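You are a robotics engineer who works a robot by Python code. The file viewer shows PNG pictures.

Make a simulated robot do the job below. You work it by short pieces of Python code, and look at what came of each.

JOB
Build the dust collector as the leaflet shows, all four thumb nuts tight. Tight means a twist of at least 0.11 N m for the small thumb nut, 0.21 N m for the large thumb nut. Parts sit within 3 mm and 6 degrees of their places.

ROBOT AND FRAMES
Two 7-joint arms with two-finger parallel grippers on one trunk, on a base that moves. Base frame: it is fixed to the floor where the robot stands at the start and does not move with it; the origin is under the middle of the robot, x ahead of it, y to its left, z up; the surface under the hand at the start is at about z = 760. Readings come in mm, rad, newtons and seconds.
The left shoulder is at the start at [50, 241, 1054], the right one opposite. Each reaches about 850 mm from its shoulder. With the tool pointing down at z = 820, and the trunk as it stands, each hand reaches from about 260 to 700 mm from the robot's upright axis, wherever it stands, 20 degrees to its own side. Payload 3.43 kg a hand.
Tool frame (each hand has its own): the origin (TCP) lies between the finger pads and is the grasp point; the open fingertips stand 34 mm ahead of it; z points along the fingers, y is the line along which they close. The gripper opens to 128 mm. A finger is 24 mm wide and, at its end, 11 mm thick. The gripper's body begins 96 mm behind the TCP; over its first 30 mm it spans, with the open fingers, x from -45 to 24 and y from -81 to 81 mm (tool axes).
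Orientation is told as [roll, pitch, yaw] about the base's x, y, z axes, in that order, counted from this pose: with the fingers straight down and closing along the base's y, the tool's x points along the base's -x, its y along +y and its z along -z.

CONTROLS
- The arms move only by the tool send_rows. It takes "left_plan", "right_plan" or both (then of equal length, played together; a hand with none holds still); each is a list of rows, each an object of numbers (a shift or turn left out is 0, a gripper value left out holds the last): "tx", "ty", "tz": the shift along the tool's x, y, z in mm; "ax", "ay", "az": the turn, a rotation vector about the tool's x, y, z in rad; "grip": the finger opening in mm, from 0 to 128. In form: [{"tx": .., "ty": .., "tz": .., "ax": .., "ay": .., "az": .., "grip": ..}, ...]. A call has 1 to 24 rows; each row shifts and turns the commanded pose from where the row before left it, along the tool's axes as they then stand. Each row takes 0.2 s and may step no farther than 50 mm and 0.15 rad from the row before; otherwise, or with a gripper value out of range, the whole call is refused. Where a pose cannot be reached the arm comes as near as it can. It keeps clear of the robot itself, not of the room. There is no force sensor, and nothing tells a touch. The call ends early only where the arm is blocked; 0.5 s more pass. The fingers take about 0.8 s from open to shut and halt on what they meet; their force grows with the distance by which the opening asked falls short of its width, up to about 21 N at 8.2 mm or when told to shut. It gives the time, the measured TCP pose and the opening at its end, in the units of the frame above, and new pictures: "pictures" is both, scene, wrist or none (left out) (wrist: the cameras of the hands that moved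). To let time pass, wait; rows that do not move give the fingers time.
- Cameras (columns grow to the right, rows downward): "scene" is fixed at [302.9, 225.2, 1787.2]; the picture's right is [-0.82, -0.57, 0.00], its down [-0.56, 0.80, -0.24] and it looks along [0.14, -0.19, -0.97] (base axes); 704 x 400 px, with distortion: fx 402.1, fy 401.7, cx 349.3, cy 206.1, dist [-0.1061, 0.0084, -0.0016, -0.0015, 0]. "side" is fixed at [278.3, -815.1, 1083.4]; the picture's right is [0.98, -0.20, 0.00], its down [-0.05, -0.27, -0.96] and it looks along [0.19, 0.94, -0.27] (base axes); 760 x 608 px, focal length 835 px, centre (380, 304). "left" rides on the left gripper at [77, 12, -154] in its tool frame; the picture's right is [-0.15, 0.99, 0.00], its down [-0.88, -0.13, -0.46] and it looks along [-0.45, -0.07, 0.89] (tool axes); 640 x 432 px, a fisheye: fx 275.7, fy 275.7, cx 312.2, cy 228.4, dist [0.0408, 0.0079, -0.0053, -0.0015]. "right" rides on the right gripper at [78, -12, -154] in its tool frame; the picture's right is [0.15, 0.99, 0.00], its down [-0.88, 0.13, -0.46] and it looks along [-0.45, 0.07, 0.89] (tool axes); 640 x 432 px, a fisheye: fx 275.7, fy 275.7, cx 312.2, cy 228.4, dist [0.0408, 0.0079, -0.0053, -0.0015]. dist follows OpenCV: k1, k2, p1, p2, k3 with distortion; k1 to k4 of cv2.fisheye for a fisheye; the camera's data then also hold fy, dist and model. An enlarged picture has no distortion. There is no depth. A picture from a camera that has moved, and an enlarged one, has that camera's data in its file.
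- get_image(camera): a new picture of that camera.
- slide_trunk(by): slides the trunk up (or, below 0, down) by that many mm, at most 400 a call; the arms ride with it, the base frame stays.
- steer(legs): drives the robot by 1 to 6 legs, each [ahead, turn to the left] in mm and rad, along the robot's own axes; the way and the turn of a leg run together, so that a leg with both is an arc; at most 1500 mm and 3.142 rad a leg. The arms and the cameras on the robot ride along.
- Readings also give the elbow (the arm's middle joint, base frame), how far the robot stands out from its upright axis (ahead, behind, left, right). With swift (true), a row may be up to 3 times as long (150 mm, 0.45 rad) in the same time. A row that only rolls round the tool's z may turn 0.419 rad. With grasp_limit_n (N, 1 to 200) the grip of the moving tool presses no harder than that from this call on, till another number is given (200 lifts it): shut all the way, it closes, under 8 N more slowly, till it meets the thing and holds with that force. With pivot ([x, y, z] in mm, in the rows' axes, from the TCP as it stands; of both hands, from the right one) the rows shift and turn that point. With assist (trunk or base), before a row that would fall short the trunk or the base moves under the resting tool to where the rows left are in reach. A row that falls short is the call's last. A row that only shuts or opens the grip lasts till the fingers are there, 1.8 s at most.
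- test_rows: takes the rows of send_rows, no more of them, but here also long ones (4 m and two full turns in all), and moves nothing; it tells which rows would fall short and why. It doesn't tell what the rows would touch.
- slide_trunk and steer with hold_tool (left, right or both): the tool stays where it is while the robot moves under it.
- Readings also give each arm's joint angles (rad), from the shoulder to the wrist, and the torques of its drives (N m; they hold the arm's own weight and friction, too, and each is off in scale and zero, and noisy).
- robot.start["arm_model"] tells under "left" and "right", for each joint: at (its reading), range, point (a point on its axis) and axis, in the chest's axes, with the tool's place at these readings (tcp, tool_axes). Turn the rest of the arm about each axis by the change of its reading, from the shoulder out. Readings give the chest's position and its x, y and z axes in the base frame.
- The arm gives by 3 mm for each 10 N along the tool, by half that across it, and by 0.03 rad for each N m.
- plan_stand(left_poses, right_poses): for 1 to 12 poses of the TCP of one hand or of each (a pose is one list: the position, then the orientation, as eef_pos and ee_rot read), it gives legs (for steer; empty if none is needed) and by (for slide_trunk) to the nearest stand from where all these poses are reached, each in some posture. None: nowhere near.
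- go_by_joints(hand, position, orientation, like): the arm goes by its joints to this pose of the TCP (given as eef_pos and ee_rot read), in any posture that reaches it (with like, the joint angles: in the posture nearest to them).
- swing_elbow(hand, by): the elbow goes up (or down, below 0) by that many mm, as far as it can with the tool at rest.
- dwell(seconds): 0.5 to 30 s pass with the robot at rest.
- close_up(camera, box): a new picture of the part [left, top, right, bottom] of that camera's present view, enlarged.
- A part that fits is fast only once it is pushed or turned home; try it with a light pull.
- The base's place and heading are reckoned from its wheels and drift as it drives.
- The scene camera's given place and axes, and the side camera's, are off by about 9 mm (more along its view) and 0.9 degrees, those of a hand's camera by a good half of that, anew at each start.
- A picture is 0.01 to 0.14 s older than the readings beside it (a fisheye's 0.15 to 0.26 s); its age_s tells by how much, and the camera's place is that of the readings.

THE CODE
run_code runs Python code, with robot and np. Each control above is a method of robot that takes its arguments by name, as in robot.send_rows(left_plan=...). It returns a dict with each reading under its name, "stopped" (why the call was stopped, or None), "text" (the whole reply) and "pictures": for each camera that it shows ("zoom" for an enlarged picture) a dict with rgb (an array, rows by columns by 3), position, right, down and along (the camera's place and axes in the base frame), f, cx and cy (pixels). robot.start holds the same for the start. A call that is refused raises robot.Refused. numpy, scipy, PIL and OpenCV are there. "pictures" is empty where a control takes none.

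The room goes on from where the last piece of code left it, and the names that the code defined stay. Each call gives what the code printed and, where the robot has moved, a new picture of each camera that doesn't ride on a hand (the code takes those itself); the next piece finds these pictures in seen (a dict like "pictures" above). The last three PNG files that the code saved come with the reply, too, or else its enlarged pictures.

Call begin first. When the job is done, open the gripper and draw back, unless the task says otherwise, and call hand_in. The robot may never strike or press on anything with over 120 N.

Request:
begin()

```text
The code runs in /workdir/runs/start0.
time_s: 0.0
left_eef_pos: [379.0, 223.2, 1021.4]
left_ee_rot: [0.0, -0.002, -0.001]
left_opening: 128.1
left_joint angles: [1.866, 0.857, -1.244, 1.899, -1.178, 2.011, -1.976]
left_joint torques: [12.59, -1.14, 4.91, -1.02, -0.06, 0.09, -0.08]
left_elbow: [254.3, 462.7, 1121.8]
right_eef_pos: [498.9, -146.2, 1016.0]
right_ee_rot: [0.0, -0.001, 0.0]
right_opening: 128.0
right_joint angles: [1.791, 0.442, -1.255, 1.351, -1.452, 2.011, -2.173]
right_joint torques: [14.85, -1.01, 6.15, -0.68, -0.08, 0.11, 0.06]
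right_elbow: [330.3, -353.3, 1123.9]
trunk travel left (down, up): [-225.0, 176.0]
robot x, y, heading: [-0.3, 0.8, 0.001]
stands out: [547.0, 280.0, 531.0, 428.0]
chest position: [0.1, -0.2, 1053.3]
chest axes: [[1.0, 0.0, 0.0], [0.0, 1.0, 0.0], [0.0, 0.0, 1.0]]
at 0 s; pictures: scene, side
```

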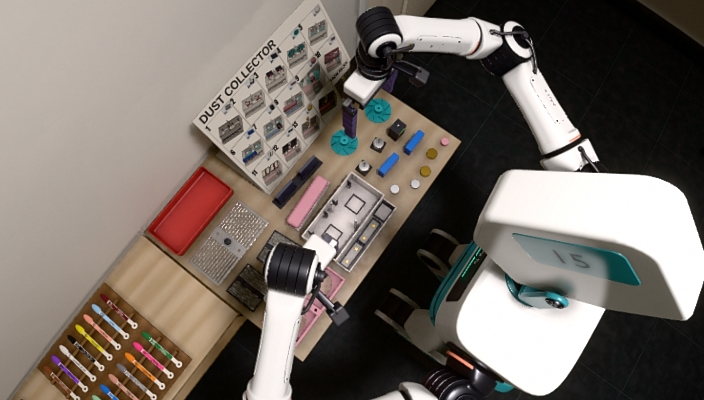

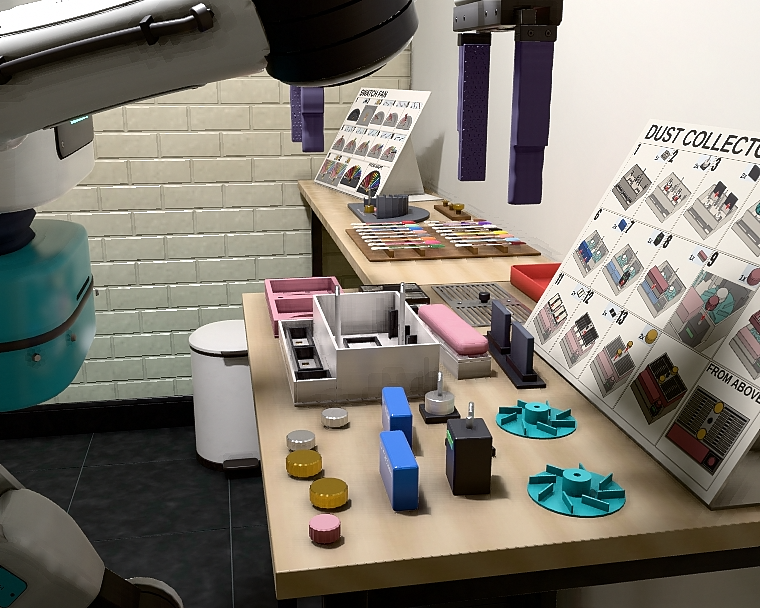

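```python
import numpy as np, cv2
from PIL import Image
print(robot.start.keys())
print(robot.start['arm_model'])
def save(p,name,scale=1):
    im=Image.fromarray(p['rgb'])
    if scale!=1: im=im.resize((int(im.width*scale),int(im.height*scale)),Image.LANCZOS)
    im.save(name)
r=robot.get_image(camera='left'); save(r['pictures']['left'],'l.png',1.5)
print({k:v for k,v in r['pictures']['left'].items() if k!='rgb'})
r=robot.get_image(camera='right'); save(r['pictures']['right'],'r.png',1.5)
r=robot.close_up(camera='scene',box=[185,0,365,200]); save(r['pictures']['zoom'],'z.png')
print(r['pictures']['zoom']['rgb'].shape)
print({k:v for k,v in r['pictures']['zoom'].items() if k!='rgb'})
```

```text
dict_keys(['stopped', 'text', 'time_s', 'left_eef_pos', 'left_ee_rot', 'left_opening', 'left_joint angles', 'left_joint torques', 'left_elbow', 'right_eef_pos', 'right_ee_rot', 'right_opening', 'right_joint angles', 'right_joint torques', 'right_elbow', 'trunk travel left (down, up)', 'robot x, y, heading', 'stands out', 'chest position', 'chest axes', 'pictures', 'arm_model'])
{'left': {'at': [1.86611, 0.85643, -1.24459, 1.89944, -1.17845, 2.00992, -1.97659], 'range': [[-1.15192, 2.96706], [-0.40143, 2.56563], [-2.56563, 2.56563], [0.03491, 2.51327], [-2.86234, 2.86234], [-2.00713, 2.00713], [-3.00197, 3.00197]], 'point': [[50.0, 176.8, 0.0], [50.0, 241.2, 0.0], [108.3, 311.4, 17.7], [256.1, 462.9, 69.4], [306.1, 393.4, 117.2], [379.1, 223.9, 204.0], [379.1, 223.9, 149.0]], 'axis': [[0.0, -1.0, 0.0], [-0.291, 0.0, 0.9567], [-0.6268, -0.7555, -0.1906], [0.5072, -0.2099, -0.8358], [-0.3575, 0.8312, -0.4257], [0.9185, 0.3954, 0.0007], [-0.0009, 0.0003, 1.0]], 'slides': [False, False, False, False, False, False, False], 'tcp': [379.3, 223.8, -32.0], 'tool_axes': [[-1.0, -0.0007, -0.0009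], [-0.0007, 1.0, -0.0003], [0.0009, -0.0003, -1.0]]}, 'right': {'at': [1.79141, 0.44157, -1.25542, 1.35088, -1.45176, 2.00992, -2.17346], 'range': [[-1.15192, 2.96706], [-0.40143, 2.56563], [-2.56563, 2.56563], [0.03491, 2.51327], [-2.86234, 2.86234], [-2.00713, 2.00713], [-3.00197, 3.00197]], 'point': [[50.0, -176.7, 0.0], [50.0, -241.1, 0.0], [132.0, -280.9, 18.4], [330.1, -356.4, 69.1], [395.1, -296.9, 112.1], [499.7, -144.8, 198.9], [499.8, -144.8, 143.9]], 'axis': [[0.0, -1.0, 0.0], [0.2188, 0.0, -0.9758], [0.8822, -0.4273, 0.1978], [-0.3373, -0.2805, 0.8986], [0.513, 0.7456, 0.4253], [-0.8238, 0.5669, -0.0002], [0.0002, 0.0, -1.0]], 'slides': [False, False, False, False, False, False, False], 'tcp': [499.8, -144.8, -37.1], 'tool_axes': [[-1.0, 0.0001, -0.0002], [0.0001, 1.0, 0.0], [0.0002, 0.0, -1.0]]}}
{'position': array([ 300.2,  234.5, 1175.8]), 'right': array([1.470e-01, 9.891e-01, 7.000e-04]), 'down': array([ 0.8802, -0.131 ,  0.4562]), 'along': array([ 0.4513, -0.0664, -0.8899]), 'f': 275.7, 'cx': 312.2, 'cy': 228.4, 'fy': 275.7, 'dist': array([ 0.0408,  0.0079, -0.0053, -0.0015]), 'model': 'fisheye', 'age_s': 0.231}
(397, 704, 3)
{'position': array([ 302.9,  225.2, 1787.2]), 'right': array([-0.8192, -0.5735,  0.    ]), 'down': array([-0.5573,  0.796 , -0.236 ]), 'along': array([ 0.1353, -0.1933, -0.9718]), 'f': 761.4, 'cx': 499.0, 'cy': 408.3, 'age_s': 0.027}
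at 0 s; pictures: l.png, r.png, z.png
```

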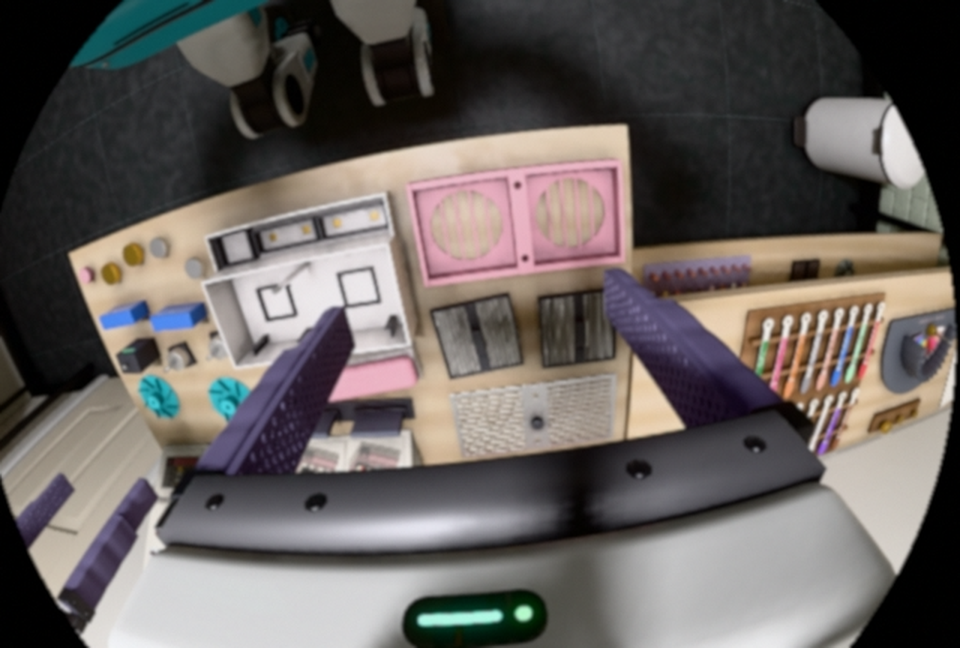

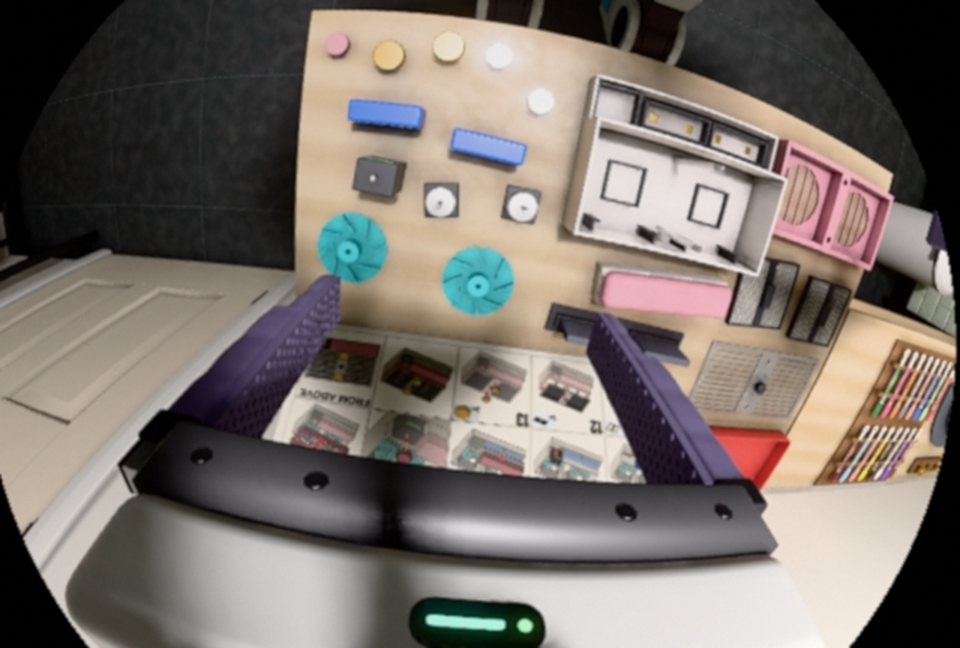

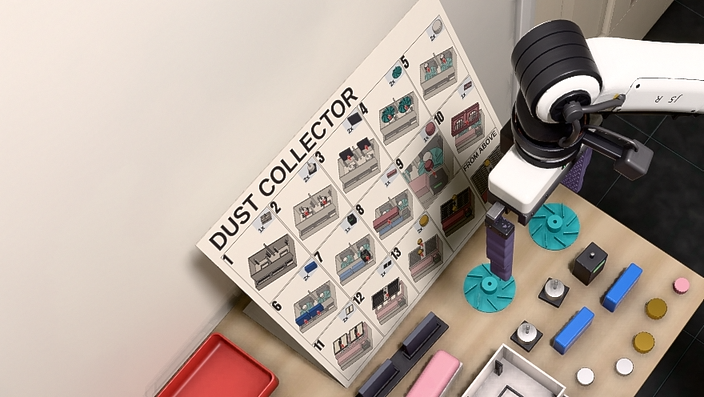

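```python
def ray(p,u,v):
    f=p['f']; fy=p.get('fy',f)
    if 'dist' in p and p.get('model')=='fisheye':
        K=np.array([[f,0,p['cx']],[0,fy,p['cy']],[0,0,1.]])
        x,y=cv2.fisheye.undistortPoints(np.array([[[u,v]]],float),K,np.array(p['dist'],float).reshape(4,1))[0,0]
    elif 'dist' in p:
        K=np.array([[f,0,p['cx']],[0,fy,p['cy']],[0,0,1.]])
        x,y=cv2.undistortPoints(np.array([[[u,v]]],float),K,np.array(p['dist'],float))[0,0]
    else:
        x,y=(u-p['cx'])/f,(v-p['cy'])/fy
    d=x*np.array(p['right'])+y*np.array(p['down'])+np.array(p['along'])
    return np.array(p['position'],float),d/np.linalg.norm(d)
def hit(p,u,v,z):
    o,d=ray(p,u,v); return o+d*(z-o[2])/d[2]
def proj(p,P):
    P=np.atleast_2d(np.array(P,float))-np.array(p['position'])
    c=np.stack([P@p['right'],P@p['down'],P@p['along']],-1)
    f=p['f']; fy=p.get('fy',f)
    if 'dist' in p and p.get('model')=='fisheye':
        r=np.hypot(c[:,0],c[:,1]); th=np.arctan2(r,c[:,2]); k=p['dist']
        td=th*(1+k[0]*th**2+k[1]*th**4+k[2]*th**6+k[3]*th**8)
        s=td/np.maximum(r,1e-9); x=c[:,0]*s; y=c[:,1]*s
    else:
        x=c[:,0]/c[:,2]; y=c[:,1]/c[:,2]
        if 'dist' in p:
            k1,k2,p1,p2,k3=p['dist']; r2=x*x+y*y; s=1+k1*r2+k2*r2**2+k3*r2**3
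            x,y=x*s+2*p1*x*y+p2*(r2+2*x*x), y*s+p1*(r2+2*y*y)+2*p2*x*y
    return np.stack([f*x+p['cx'],fy*y+p['cy']],-1)
def tri(obs):
    A=np.zeros((3,3));b=np.zeros(3);rs=[]
    for p,u,v in obs:
        o,d=ray(p,u,v); M=np.eye(3)-np.outer(d,d); A+=M; b+=M@o; rs.append((o,M))
    X=np.linalg.solve(A,b)
    return X,[round(float(np.linalg.norm(M@(X-o))),2) for o,M in rs]
def zoom(cam,box):
    return robot.close_up(camera=cam,box=[int(b) for b in box])['pictures']['zoom']
zs=zoom('scene',[185,0,365,200])
side=robot.start['pictures']['side']; scene=robot.start['pictures']['scene']
for i,b in enumerate([[195,95,312,161],[240,45,357,111],[215,130,332,196]]):
    z=zoom('scene',b); save(z,f'z{i}.png',1.6); print(z['f'])
```

```text
2335.4
2303.1
2378.8
at 0 s; pictures: z0.png, z1.png, z2.png
```

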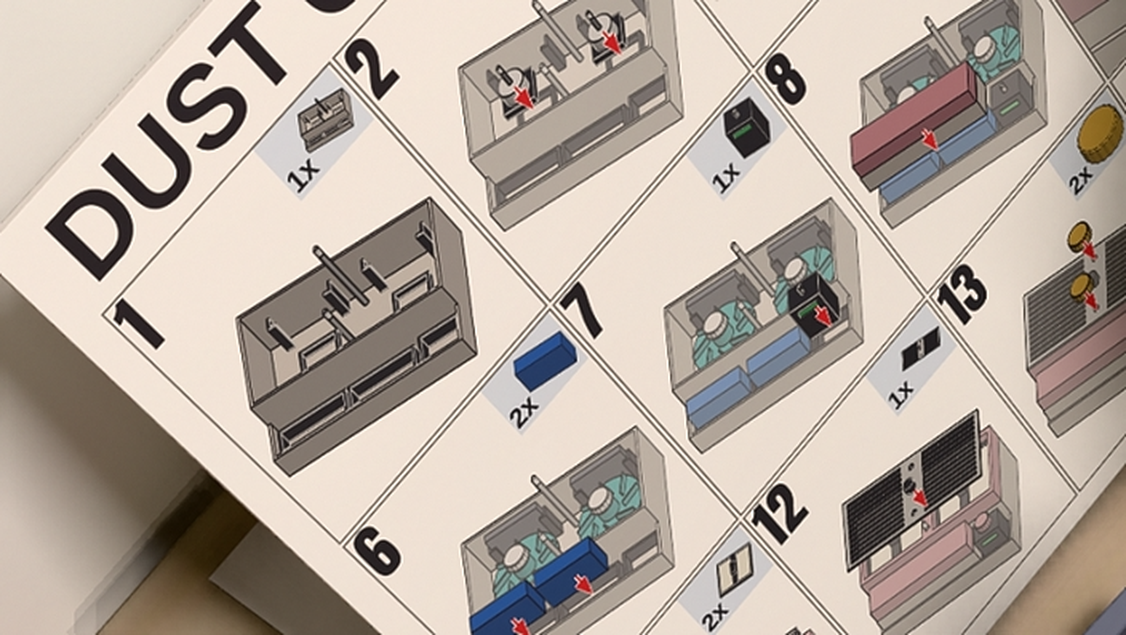

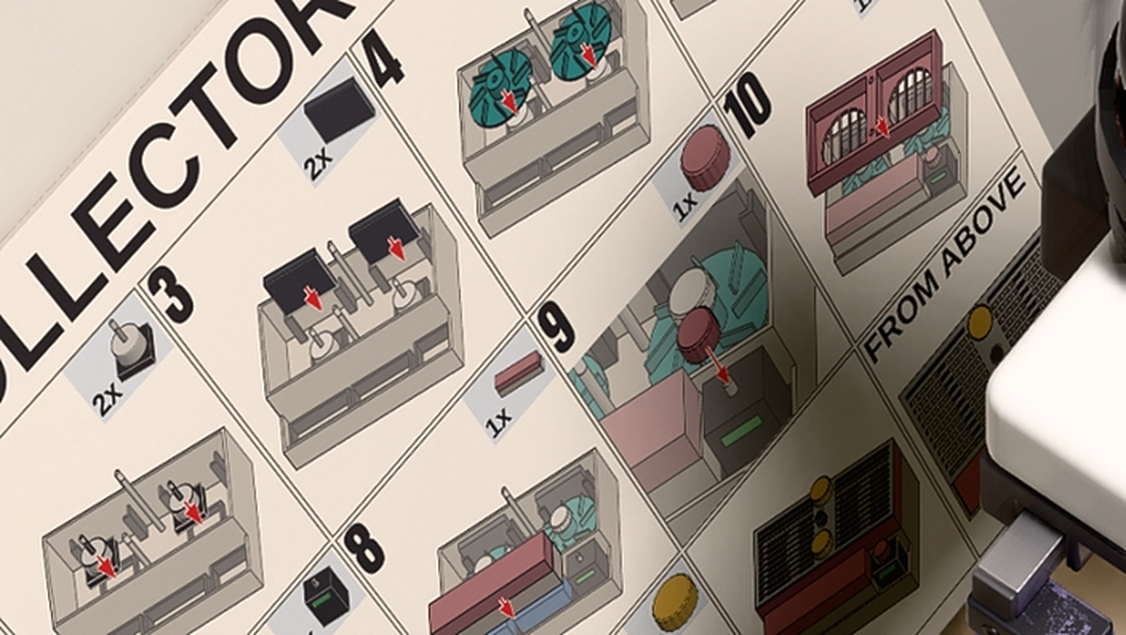

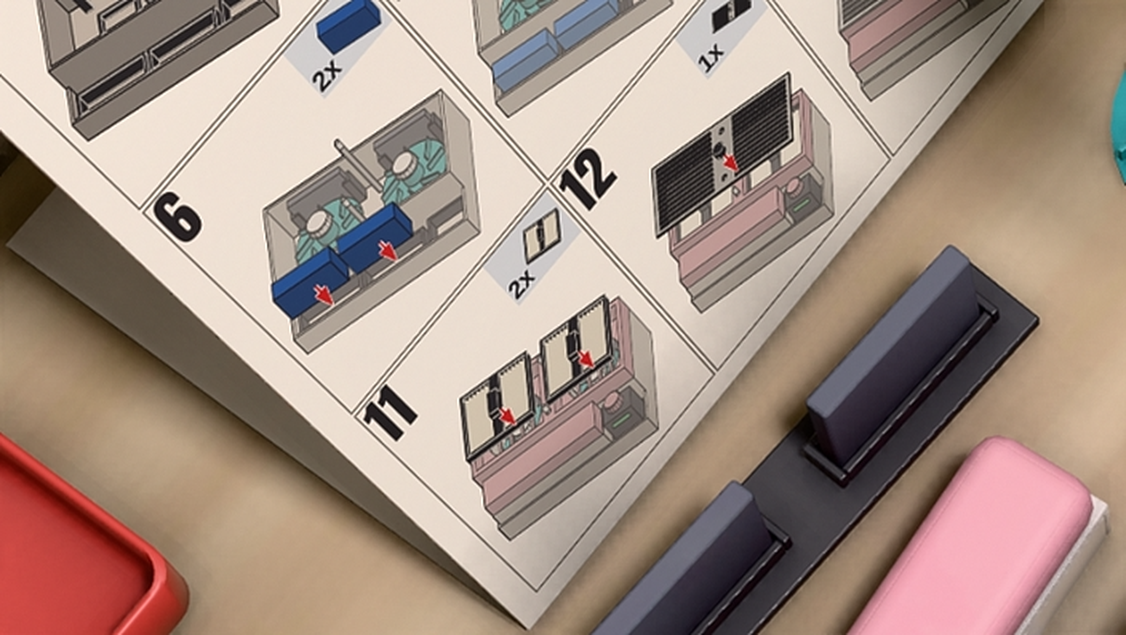

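```python
from scipy.spatial.transform import Rotation as Rot
R0=np.diag([-1.,1,-1])
def Rof(rpy): return Rot.from_euler('xyz',rpy).as_matrix()@R0
def rpyof(R): return Rot.from_matrix(R@R0.T).as_euler('xyz')
def Ryaw(deg,pitch=0,roll=0): return Rof(np.radians([roll,pitch,deg]))
S={'last':robot.start}
def pose(h,r=None):
    r=r or S['last']; return np.array(r[h+'_eef_pos'],float),Rof(r[h+'_ee_rot'])
def rows_between(p0,Ra,p1,Rb,step=40,astep=0.13,n=None):
    dv=Rot.from_matrix(Ra.T@Rb).as_rotvec()
    if n is None: n=int(max(1,np.ceil(np.linalg.norm(p1-p0)/step),np.ceil(np.linalg.norm(dv)/astep)))
    rows=[];R=Ra.copy()
    for i in range(n):
        t=R.T@(p1-p0)/n
        rows.append(dict(tx=t[0],ty=t[1],tz=t[2],ax=dv[0]/n,ay=dv[1]/n,az=dv[2]/n))
        R=R@Rot.from_rotvec(dv/n).as_matrix()
    return [{k:float(v) for k,v in r.items()} for r in rows]
def send(h,rows,**kw):
    for i in range(0,len(rows),24):
        r=robot.send_rows(**{h+'_plan':rows[i:i+24]},**kw); S['last']=r
        if r['stopped']: print('STOPPED',r['stopped']); break
    return r
def st(h,r=None):
    r=r or S['last']
    print(h,'t',r['time_s'],'pos',np.round(r[h+'_eef_pos'],1),'rpy',np.round(np.degrees(r[h+'_ee_rot']),1),'open',r[h+'_opening'],'q',np.round(r[h+'_joint angles'],2),'chest z',r['chest position'][2])
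p,R=pose('right')
r=send('right',rows_between(p,R,np.array([380,-330,1030.]),Ryaw(0)))
print(r['text'])
```

```text
time_s: 1.7
left_eef_pos: [379.1, 223.5, 1021.2]
left_ee_rot: [-0.002, 0.0, 0.001]
left_opening: 128.1
left_joint angles: [1.862, 0.859, -1.246, 1.902, -1.18, 2.007, -1.977]
left_joint torques: [12.9, -1.11, 4.99, -0.74, -0.11, 0.09, -0.09]
left_elbow: [255.1, 461.6, 1123.3]
right_eef_pos: [381.3, -329.2, 1031.0]
right_ee_rot: [0.002, -0.003, 0.004]
right_opening: 128.0
right_joint angles: [2.208, 1.121, -1.655, 1.84, -1.155, 1.958, -2.353]
right_joint torques: [8.13, -5.12, 6.28, -2.59, -0.08, 0.17, 0.08]
right_elbow: [173.9, -513.3, 1143.6]
right joints allow a turn about the tool's z of: [5.585, -0.524]
trunk travel left (down, up): [-225.0, 176.0]
robot x, y, heading: [-0.3, 0.8, 0.001]
stands out: [428.0, 280.0, 532.0, 575.0]
chest position: [0.8, 0.7, 1054.9]
chest axes: [[1.0, 0.0001, -0.0001], [-0.0001, 1.0, -0.0002], [0.0001, 0.0002, 1.0]]
at 2 s; pictures: scene, side
```

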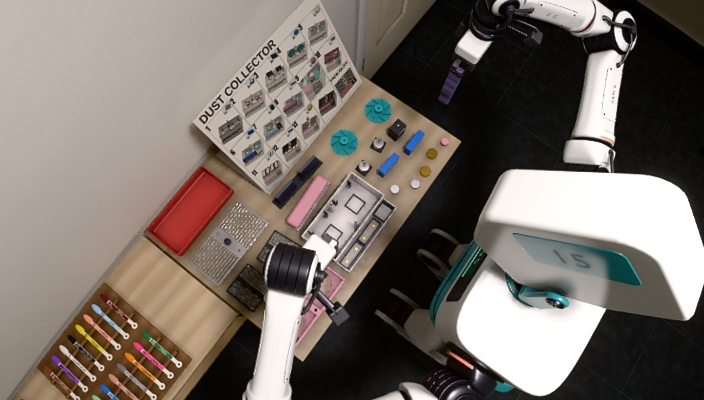

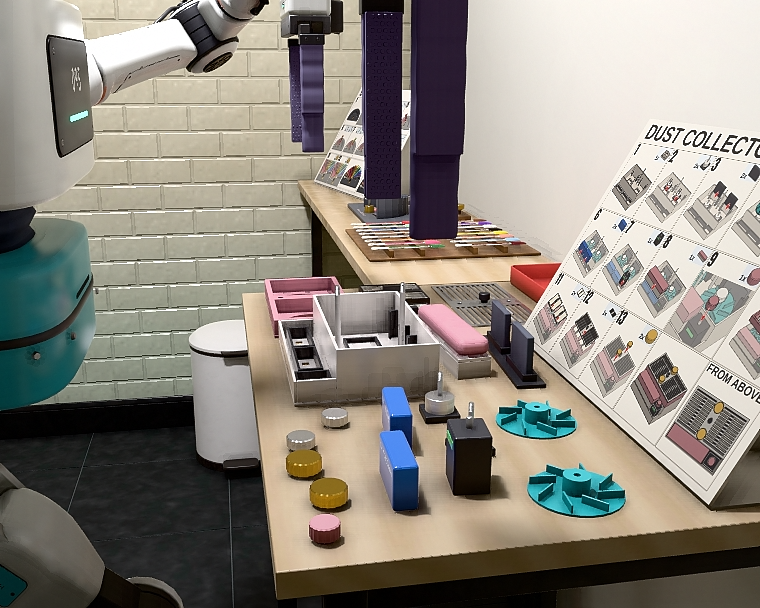

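```python
scene=seen['scene']; side=seen['side']
BL=hit(scene,268,195,762); BR=hit(scene,361,83,762)
print(BL,BR, tri([(scene,192,124),(side,651,120)]), tri([(scene,361,83),(side,708,505)]))
TL,_=tri([(scene,192,124),(side,651,120)])
o,d=ray(scene,192,124); TL=o+d*((TL-o)@d)
def mosaic(cam,O,U,V,W,H,zl):
    # O origin, U,V full-extent vectors
    uu,vv=np.meshgrid((np.arange(W)+.5)/W,(np.arange(H)+.5)/H)
    P=O+uu[...,None]*U+vv[...,None]*V
    out=np.zeros((H,W,3),np.uint8); best=np.full((H,W),-1e9)
    for z in zl:
        q=proj(z,P.reshape(-1,3)).reshape(H,W,2).astype(np.float32)
        h,w=z['rgb'].shape[:2]
        m=np.minimum(np.minimum(q[...,0],w-1-q[...,0]),np.minimum(q[...,1],h-1-q[...,1]))
        im=cv2.remap(z['rgb'],q[...,0],q[...,1],cv2.INTER_CUBIC)
        k=(m>best)&(m>0); out[k]=im[k]; best[k]=m[k]
    return out
zl=[]
for x,y in [(190,90),(190,140),(240,0),(220,45),(270,45),(260,95),(250,135)]:
    zl.append(zoom('scene',[x,y,x+117,y+66]))
U=BR-BL; V=BL-TL
print(np.linalg.norm(U),np.linalg.norm(V))
M=mosaic('scene',TL,U,V,2000,int(2000*np.linalg.norm(V)/np.linalg.norm(U)),zl)
Image.fromarray(M).save('leaf.png')
H=M.shape[0]
Image.fromarray(M[:,:1050]).save('leafa.png');Image.fromarray(M[:,950:]).save('leafb.png')
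```

```text
[639.49864598 120.08468877 762.        ] [ 626.15561275 -295.26302113  762.        ] (array([ 787.06364475,  115.11355065, 1021.0053887 ]), [4.05, 4.05]) (array([ 632.34620095, -299.86763515,  758.39053542]), [5.16, 5.16])
415.5619769097894 294.7414323592129
at 2 s; pictures: leaf.png, leafa.png, leafb.png
```

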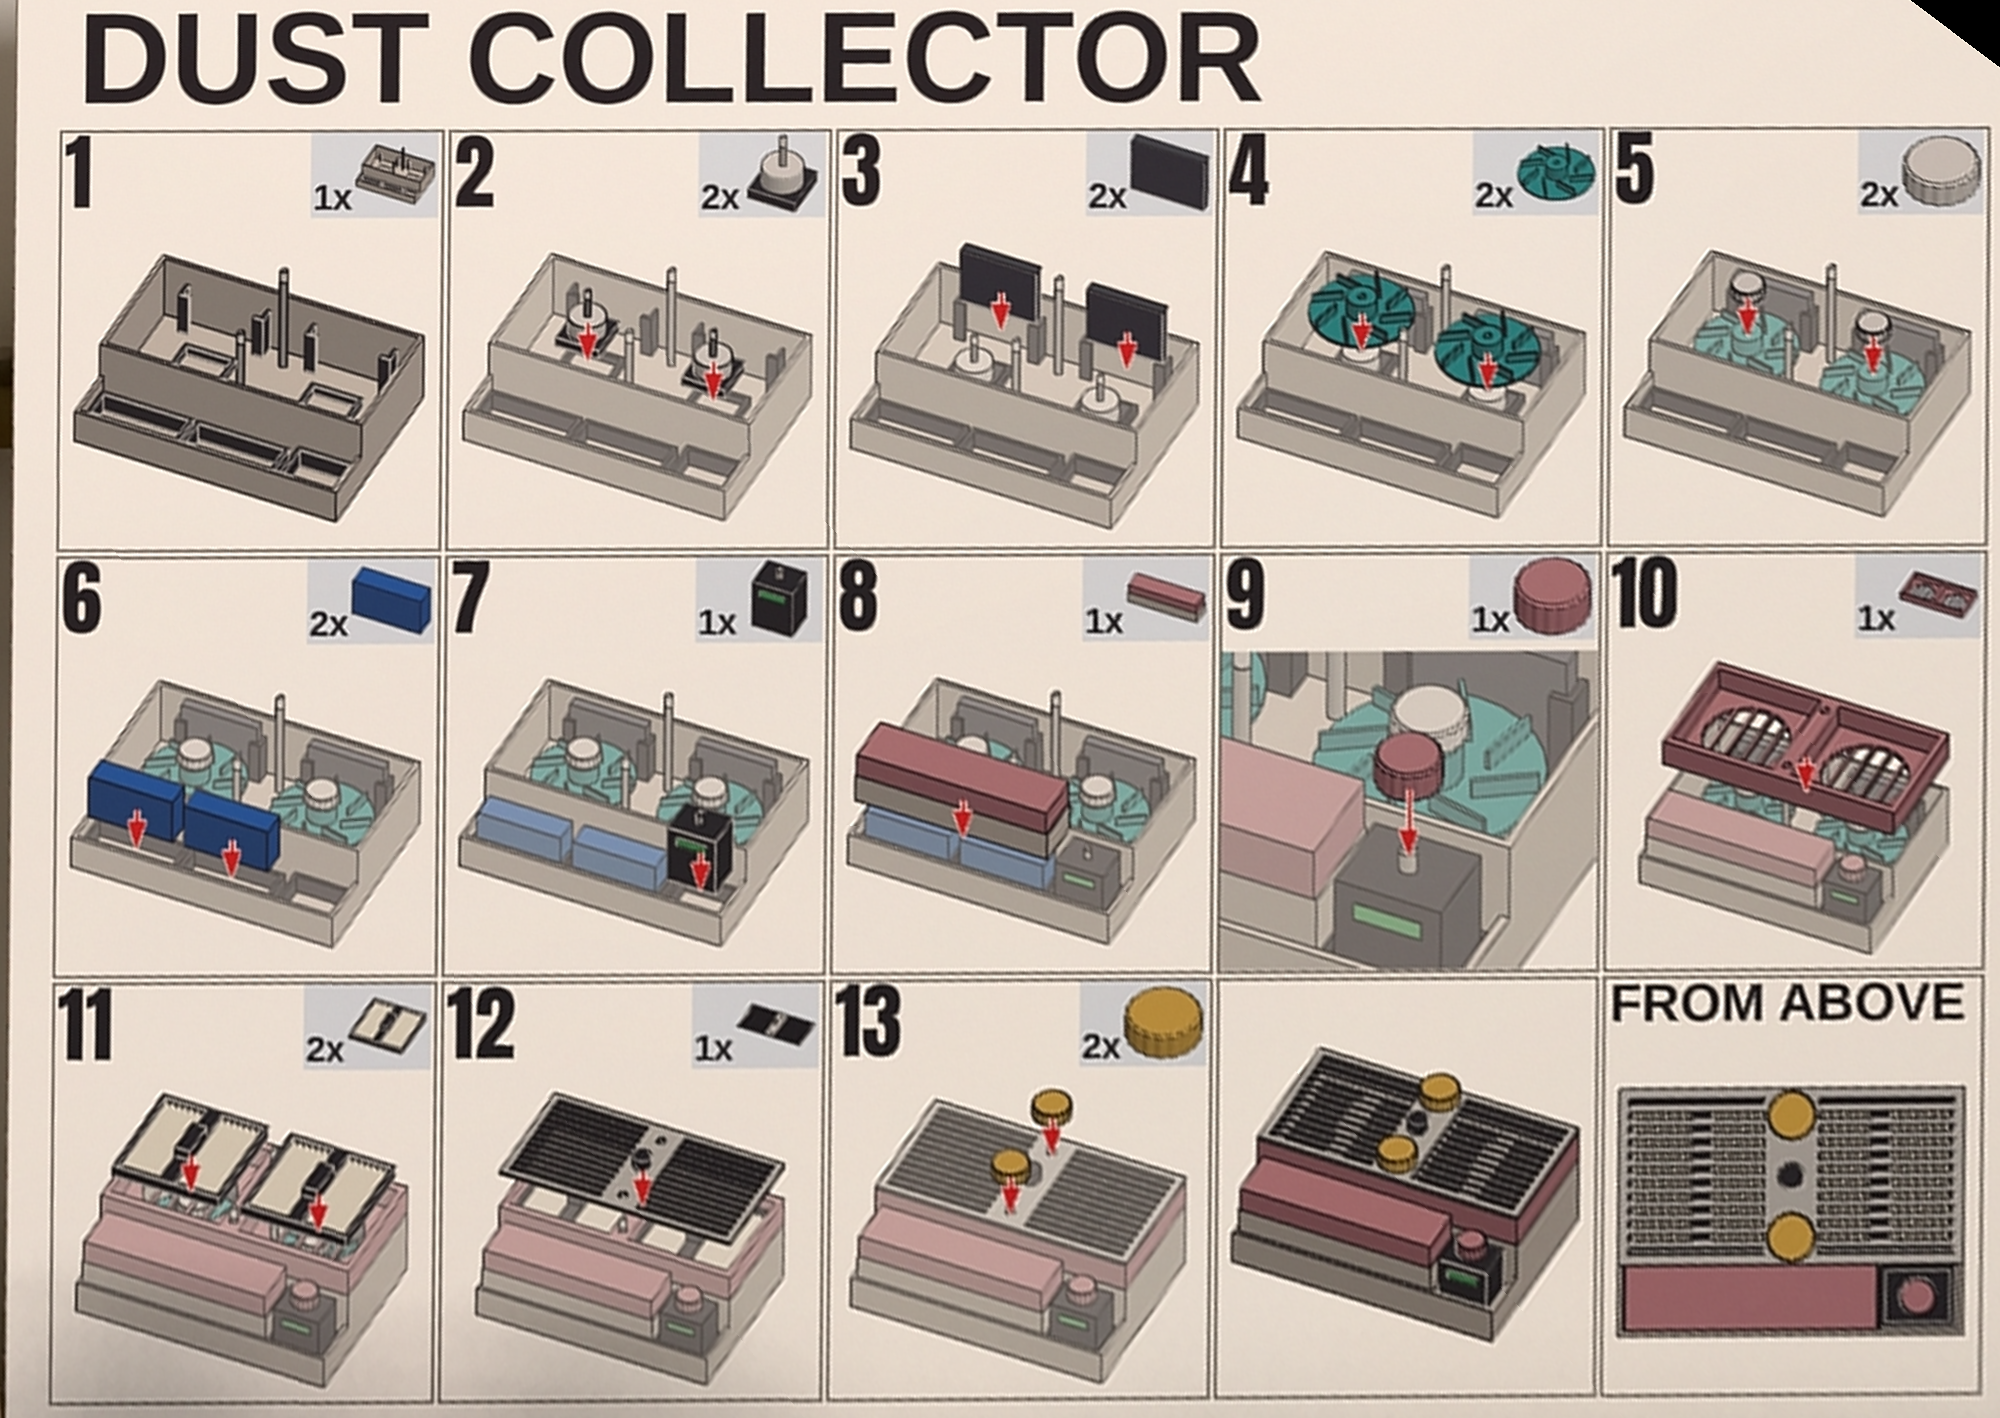

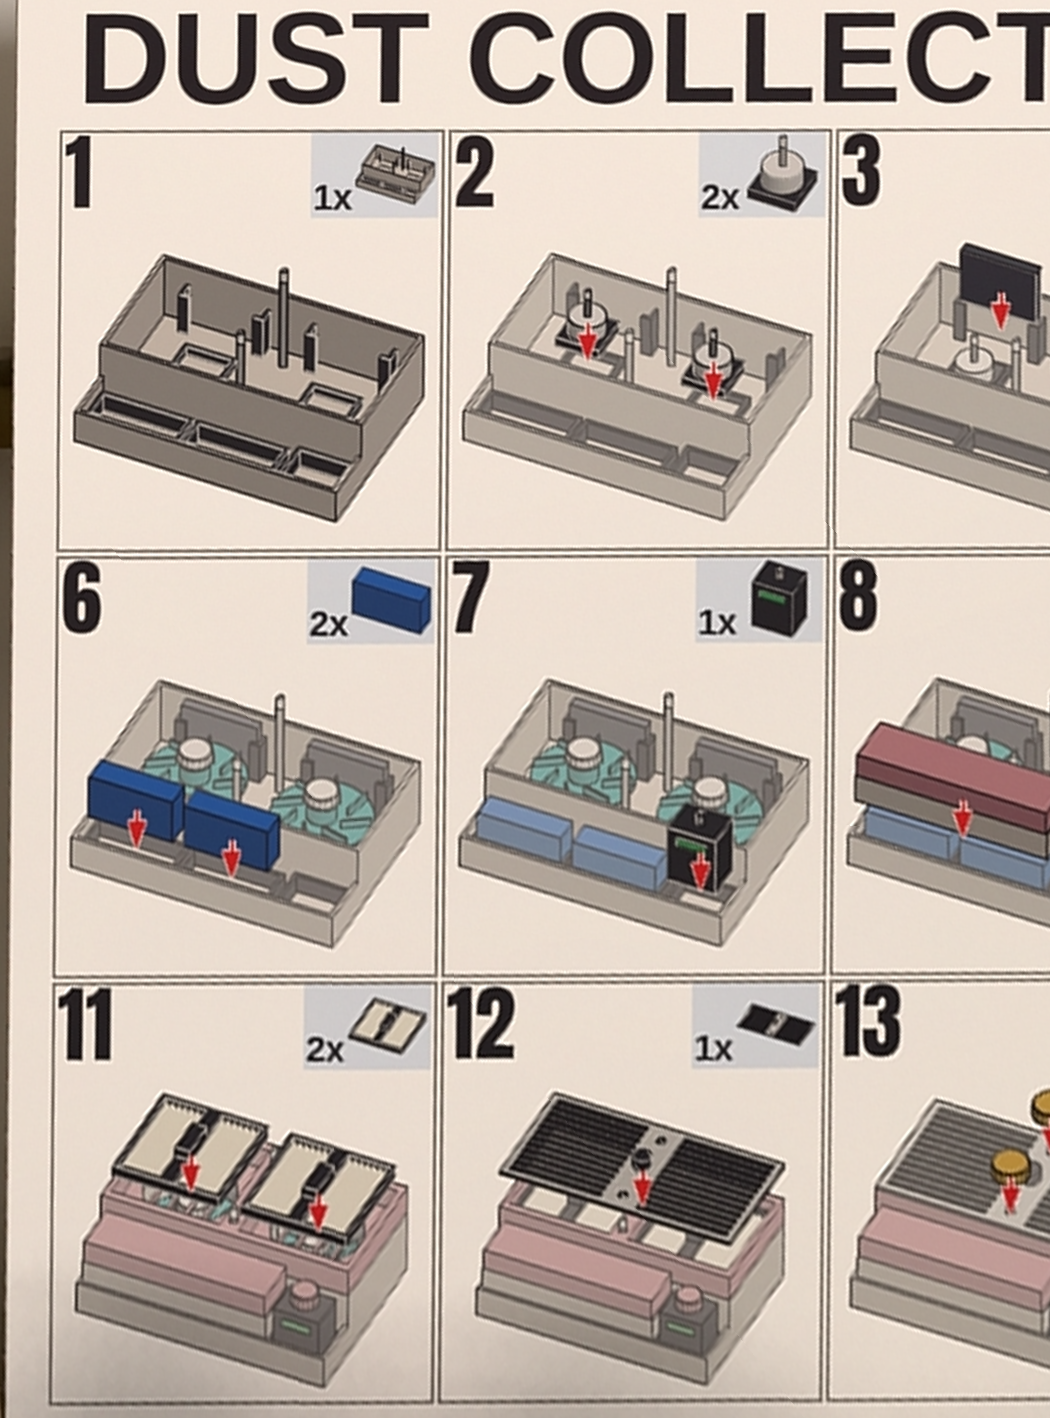

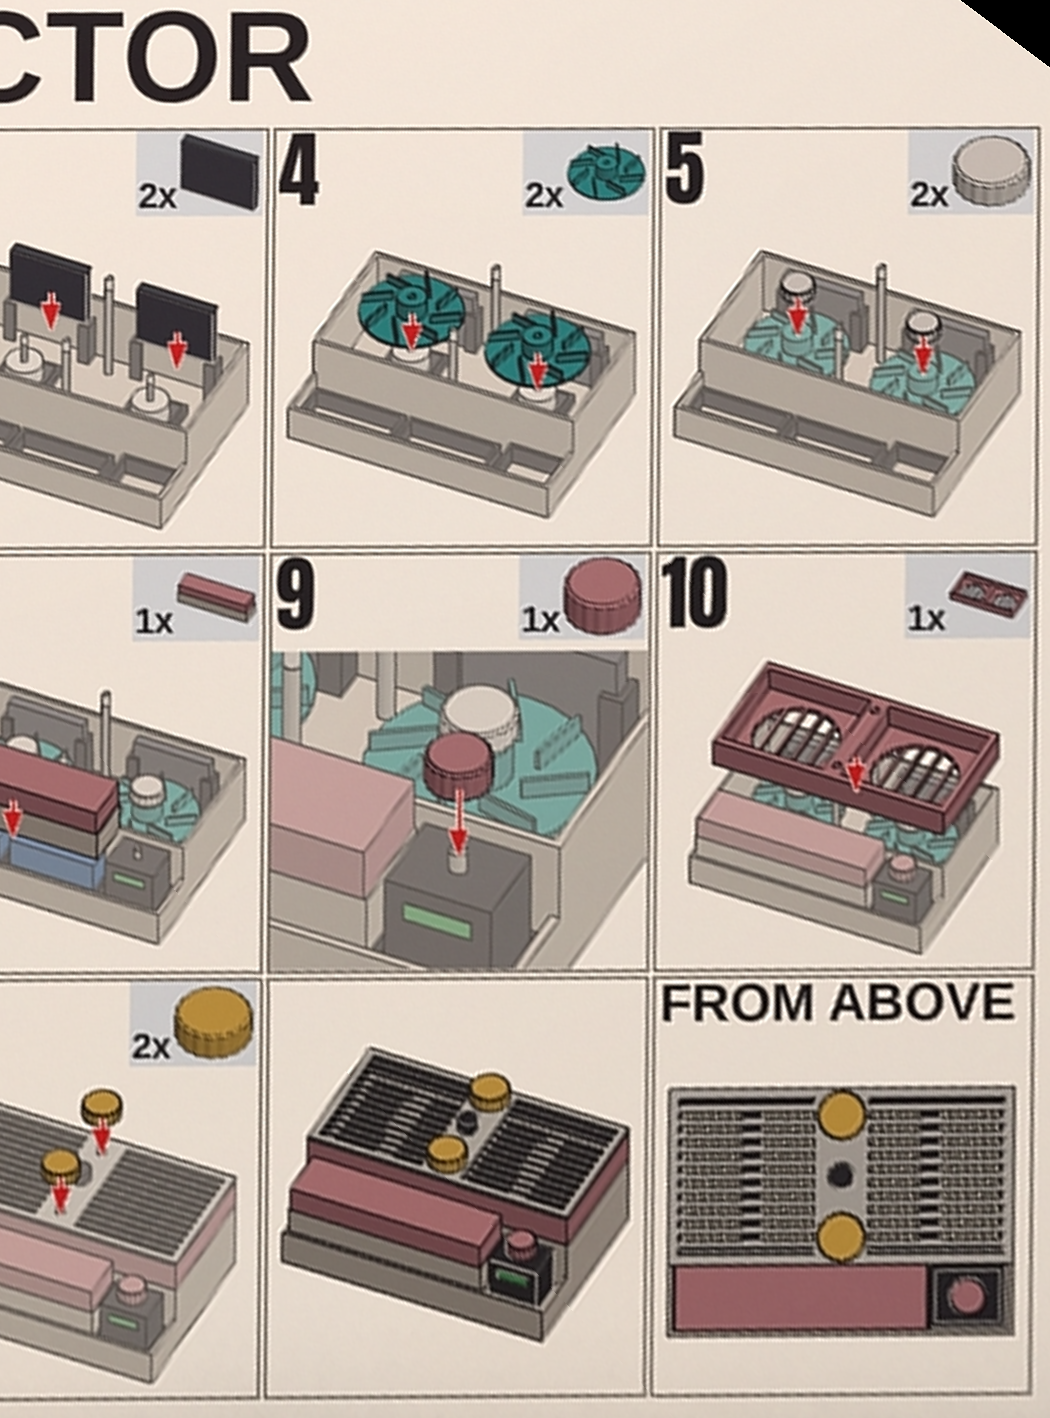

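```python
import time
p,R=pose('left')
r=send('left',rows_between(p,R,np.array([300,480,1030.]),Ryaw(0)))
st('left')
zl=[]
for x,y in [(350,85),(350,135),(300,120),(270,150),(310,165),(290,205),(330,205),(180,195),(180,235),(210,260),(250,225),(240,290),(270,255),(250,310),(380,120),(230,165)]:
    zl.append(zoom('scene',[x,y,x+117,y+66]))
ZL0=zl
# top view: right = -y, down = -x
M=mosaic('scene',np.array([660,420,760.]),np.array([0,-760,0.]),np.array([-400,0,0.]),1900,1000,zl)
Image.fromarray(M).save('top.png')
```

```text
left t 3.5 pos [ 320.8  421.3 1029.1] rpy [-0.1  0.  -0.1] open 128.1 q [ 2.93  1.36 -2.35  1.9  -1.16  2.02 -2.61] chest z 1055.9
at 3 s; pictures: scene, side, top.png
```

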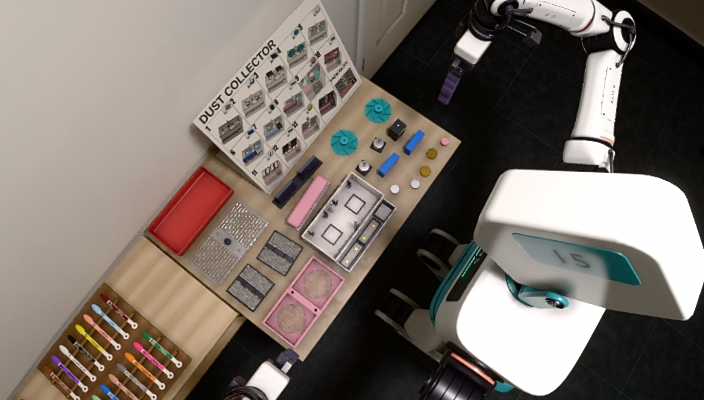

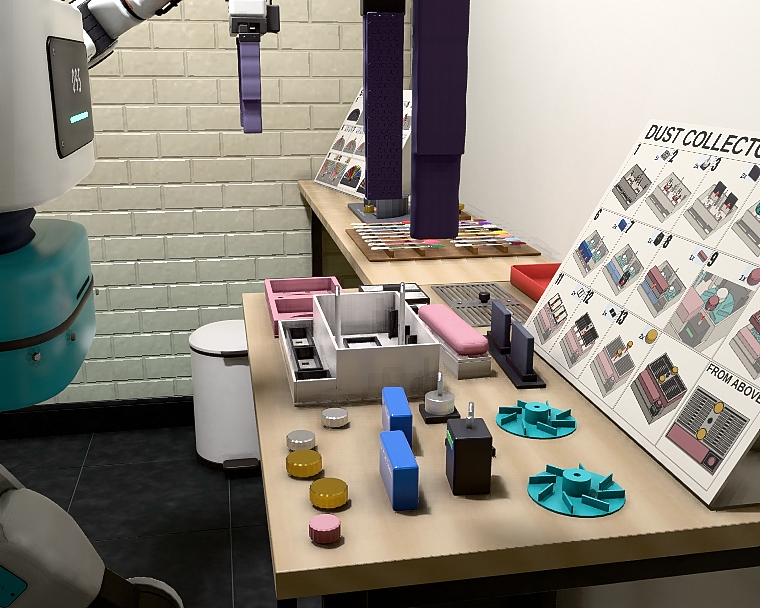

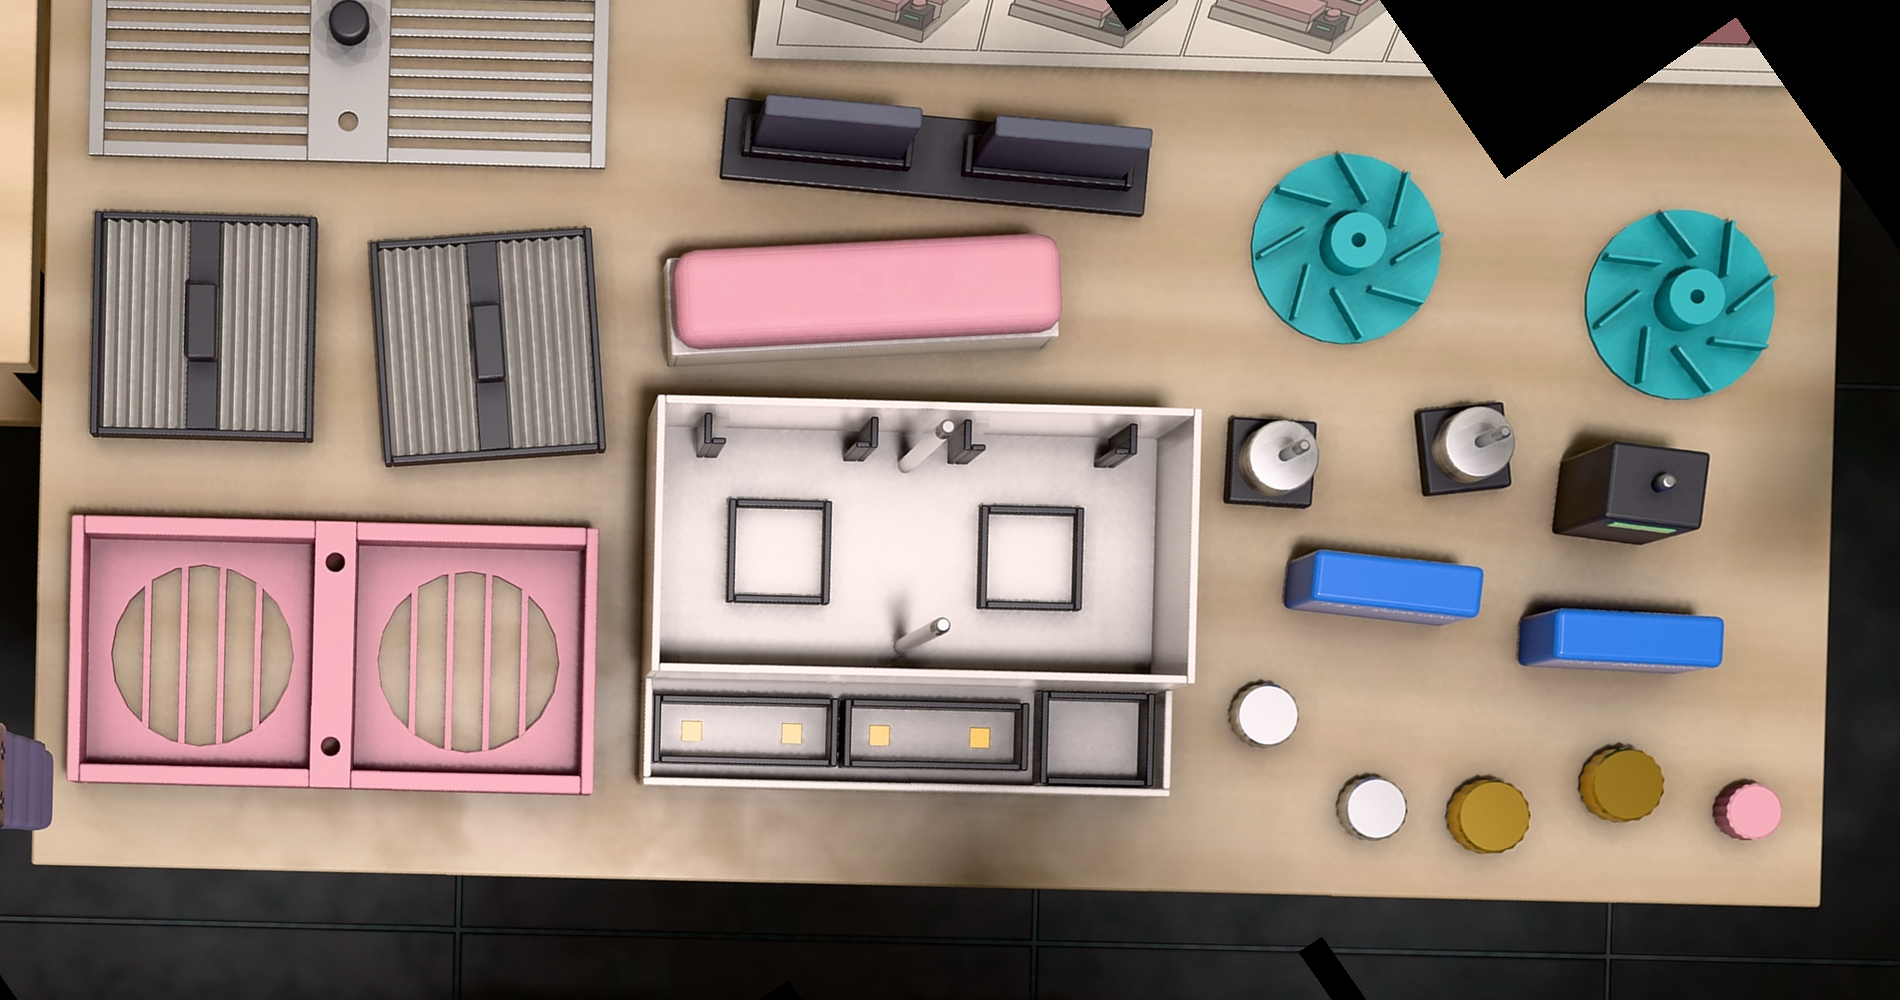

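```python
print(S['last']['text'])
for i,b in enumerate([[265,265,455,417],[270,395,460,547],[400,355,640,547]]):
    z=zoom('side',b); save(z,f'z{i}.png',1.5); print(z['f'])
```

```text
time_s: 3.5
left_eef_pos: [320.8, 421.3, 1029.1]
left_ee_rot: [-0.002, 0.0, -0.001]
left_opening: 128.1
left_joint angles: [2.927, 1.365, -2.351, 1.904, -1.155, 2.019, -2.608]
left_joint torques: [7.22, -10.36, 5.56, -0.85, -0.14, 0.04, -0.08]
left_elbow: [78.4, 545.0, 1125.5]
left hand out of reach, approached as far as the arm can: row 6 (row 6: joint 1, 6 at its end (1 is at the shoulder); short by 23.0 mm and 0.0 rad)
right_eef_pos: [380.6, -329.1, 1031.7]
right_ee_rot: [0.0, 0.002, 0.0]
right_opening: 128.0
right_joint angles: [2.208, 1.115, -1.655, 1.833, -1.155, 1.962, -2.351]
right_joint torques: [8.46, -4.91, 5.95, -2.07, -0.04, 0.17, 0.1]
right_elbow: [171.0, -511.8, 1144.8]
left joints allow a turn about the tool's z of: [0.349, -5.585]
trunk travel left (down, up): [-225.0, 176.0]
robot x, y, heading: [-0.3, 0.8, 0.001]
stands out: [429.0, 280.0, 607.0, 575.0]
chest position: [0.6, 1.0, 1055.9]
chest axes: [[1.0, 0.0, -0.0001], [0.0, 1.0, 0.0001], [0.0001, -0.0001, 1.0]]
3340.9
3340.9
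2644.9
at 3 s; pictures: z0.png, z1.png, z2.png
```

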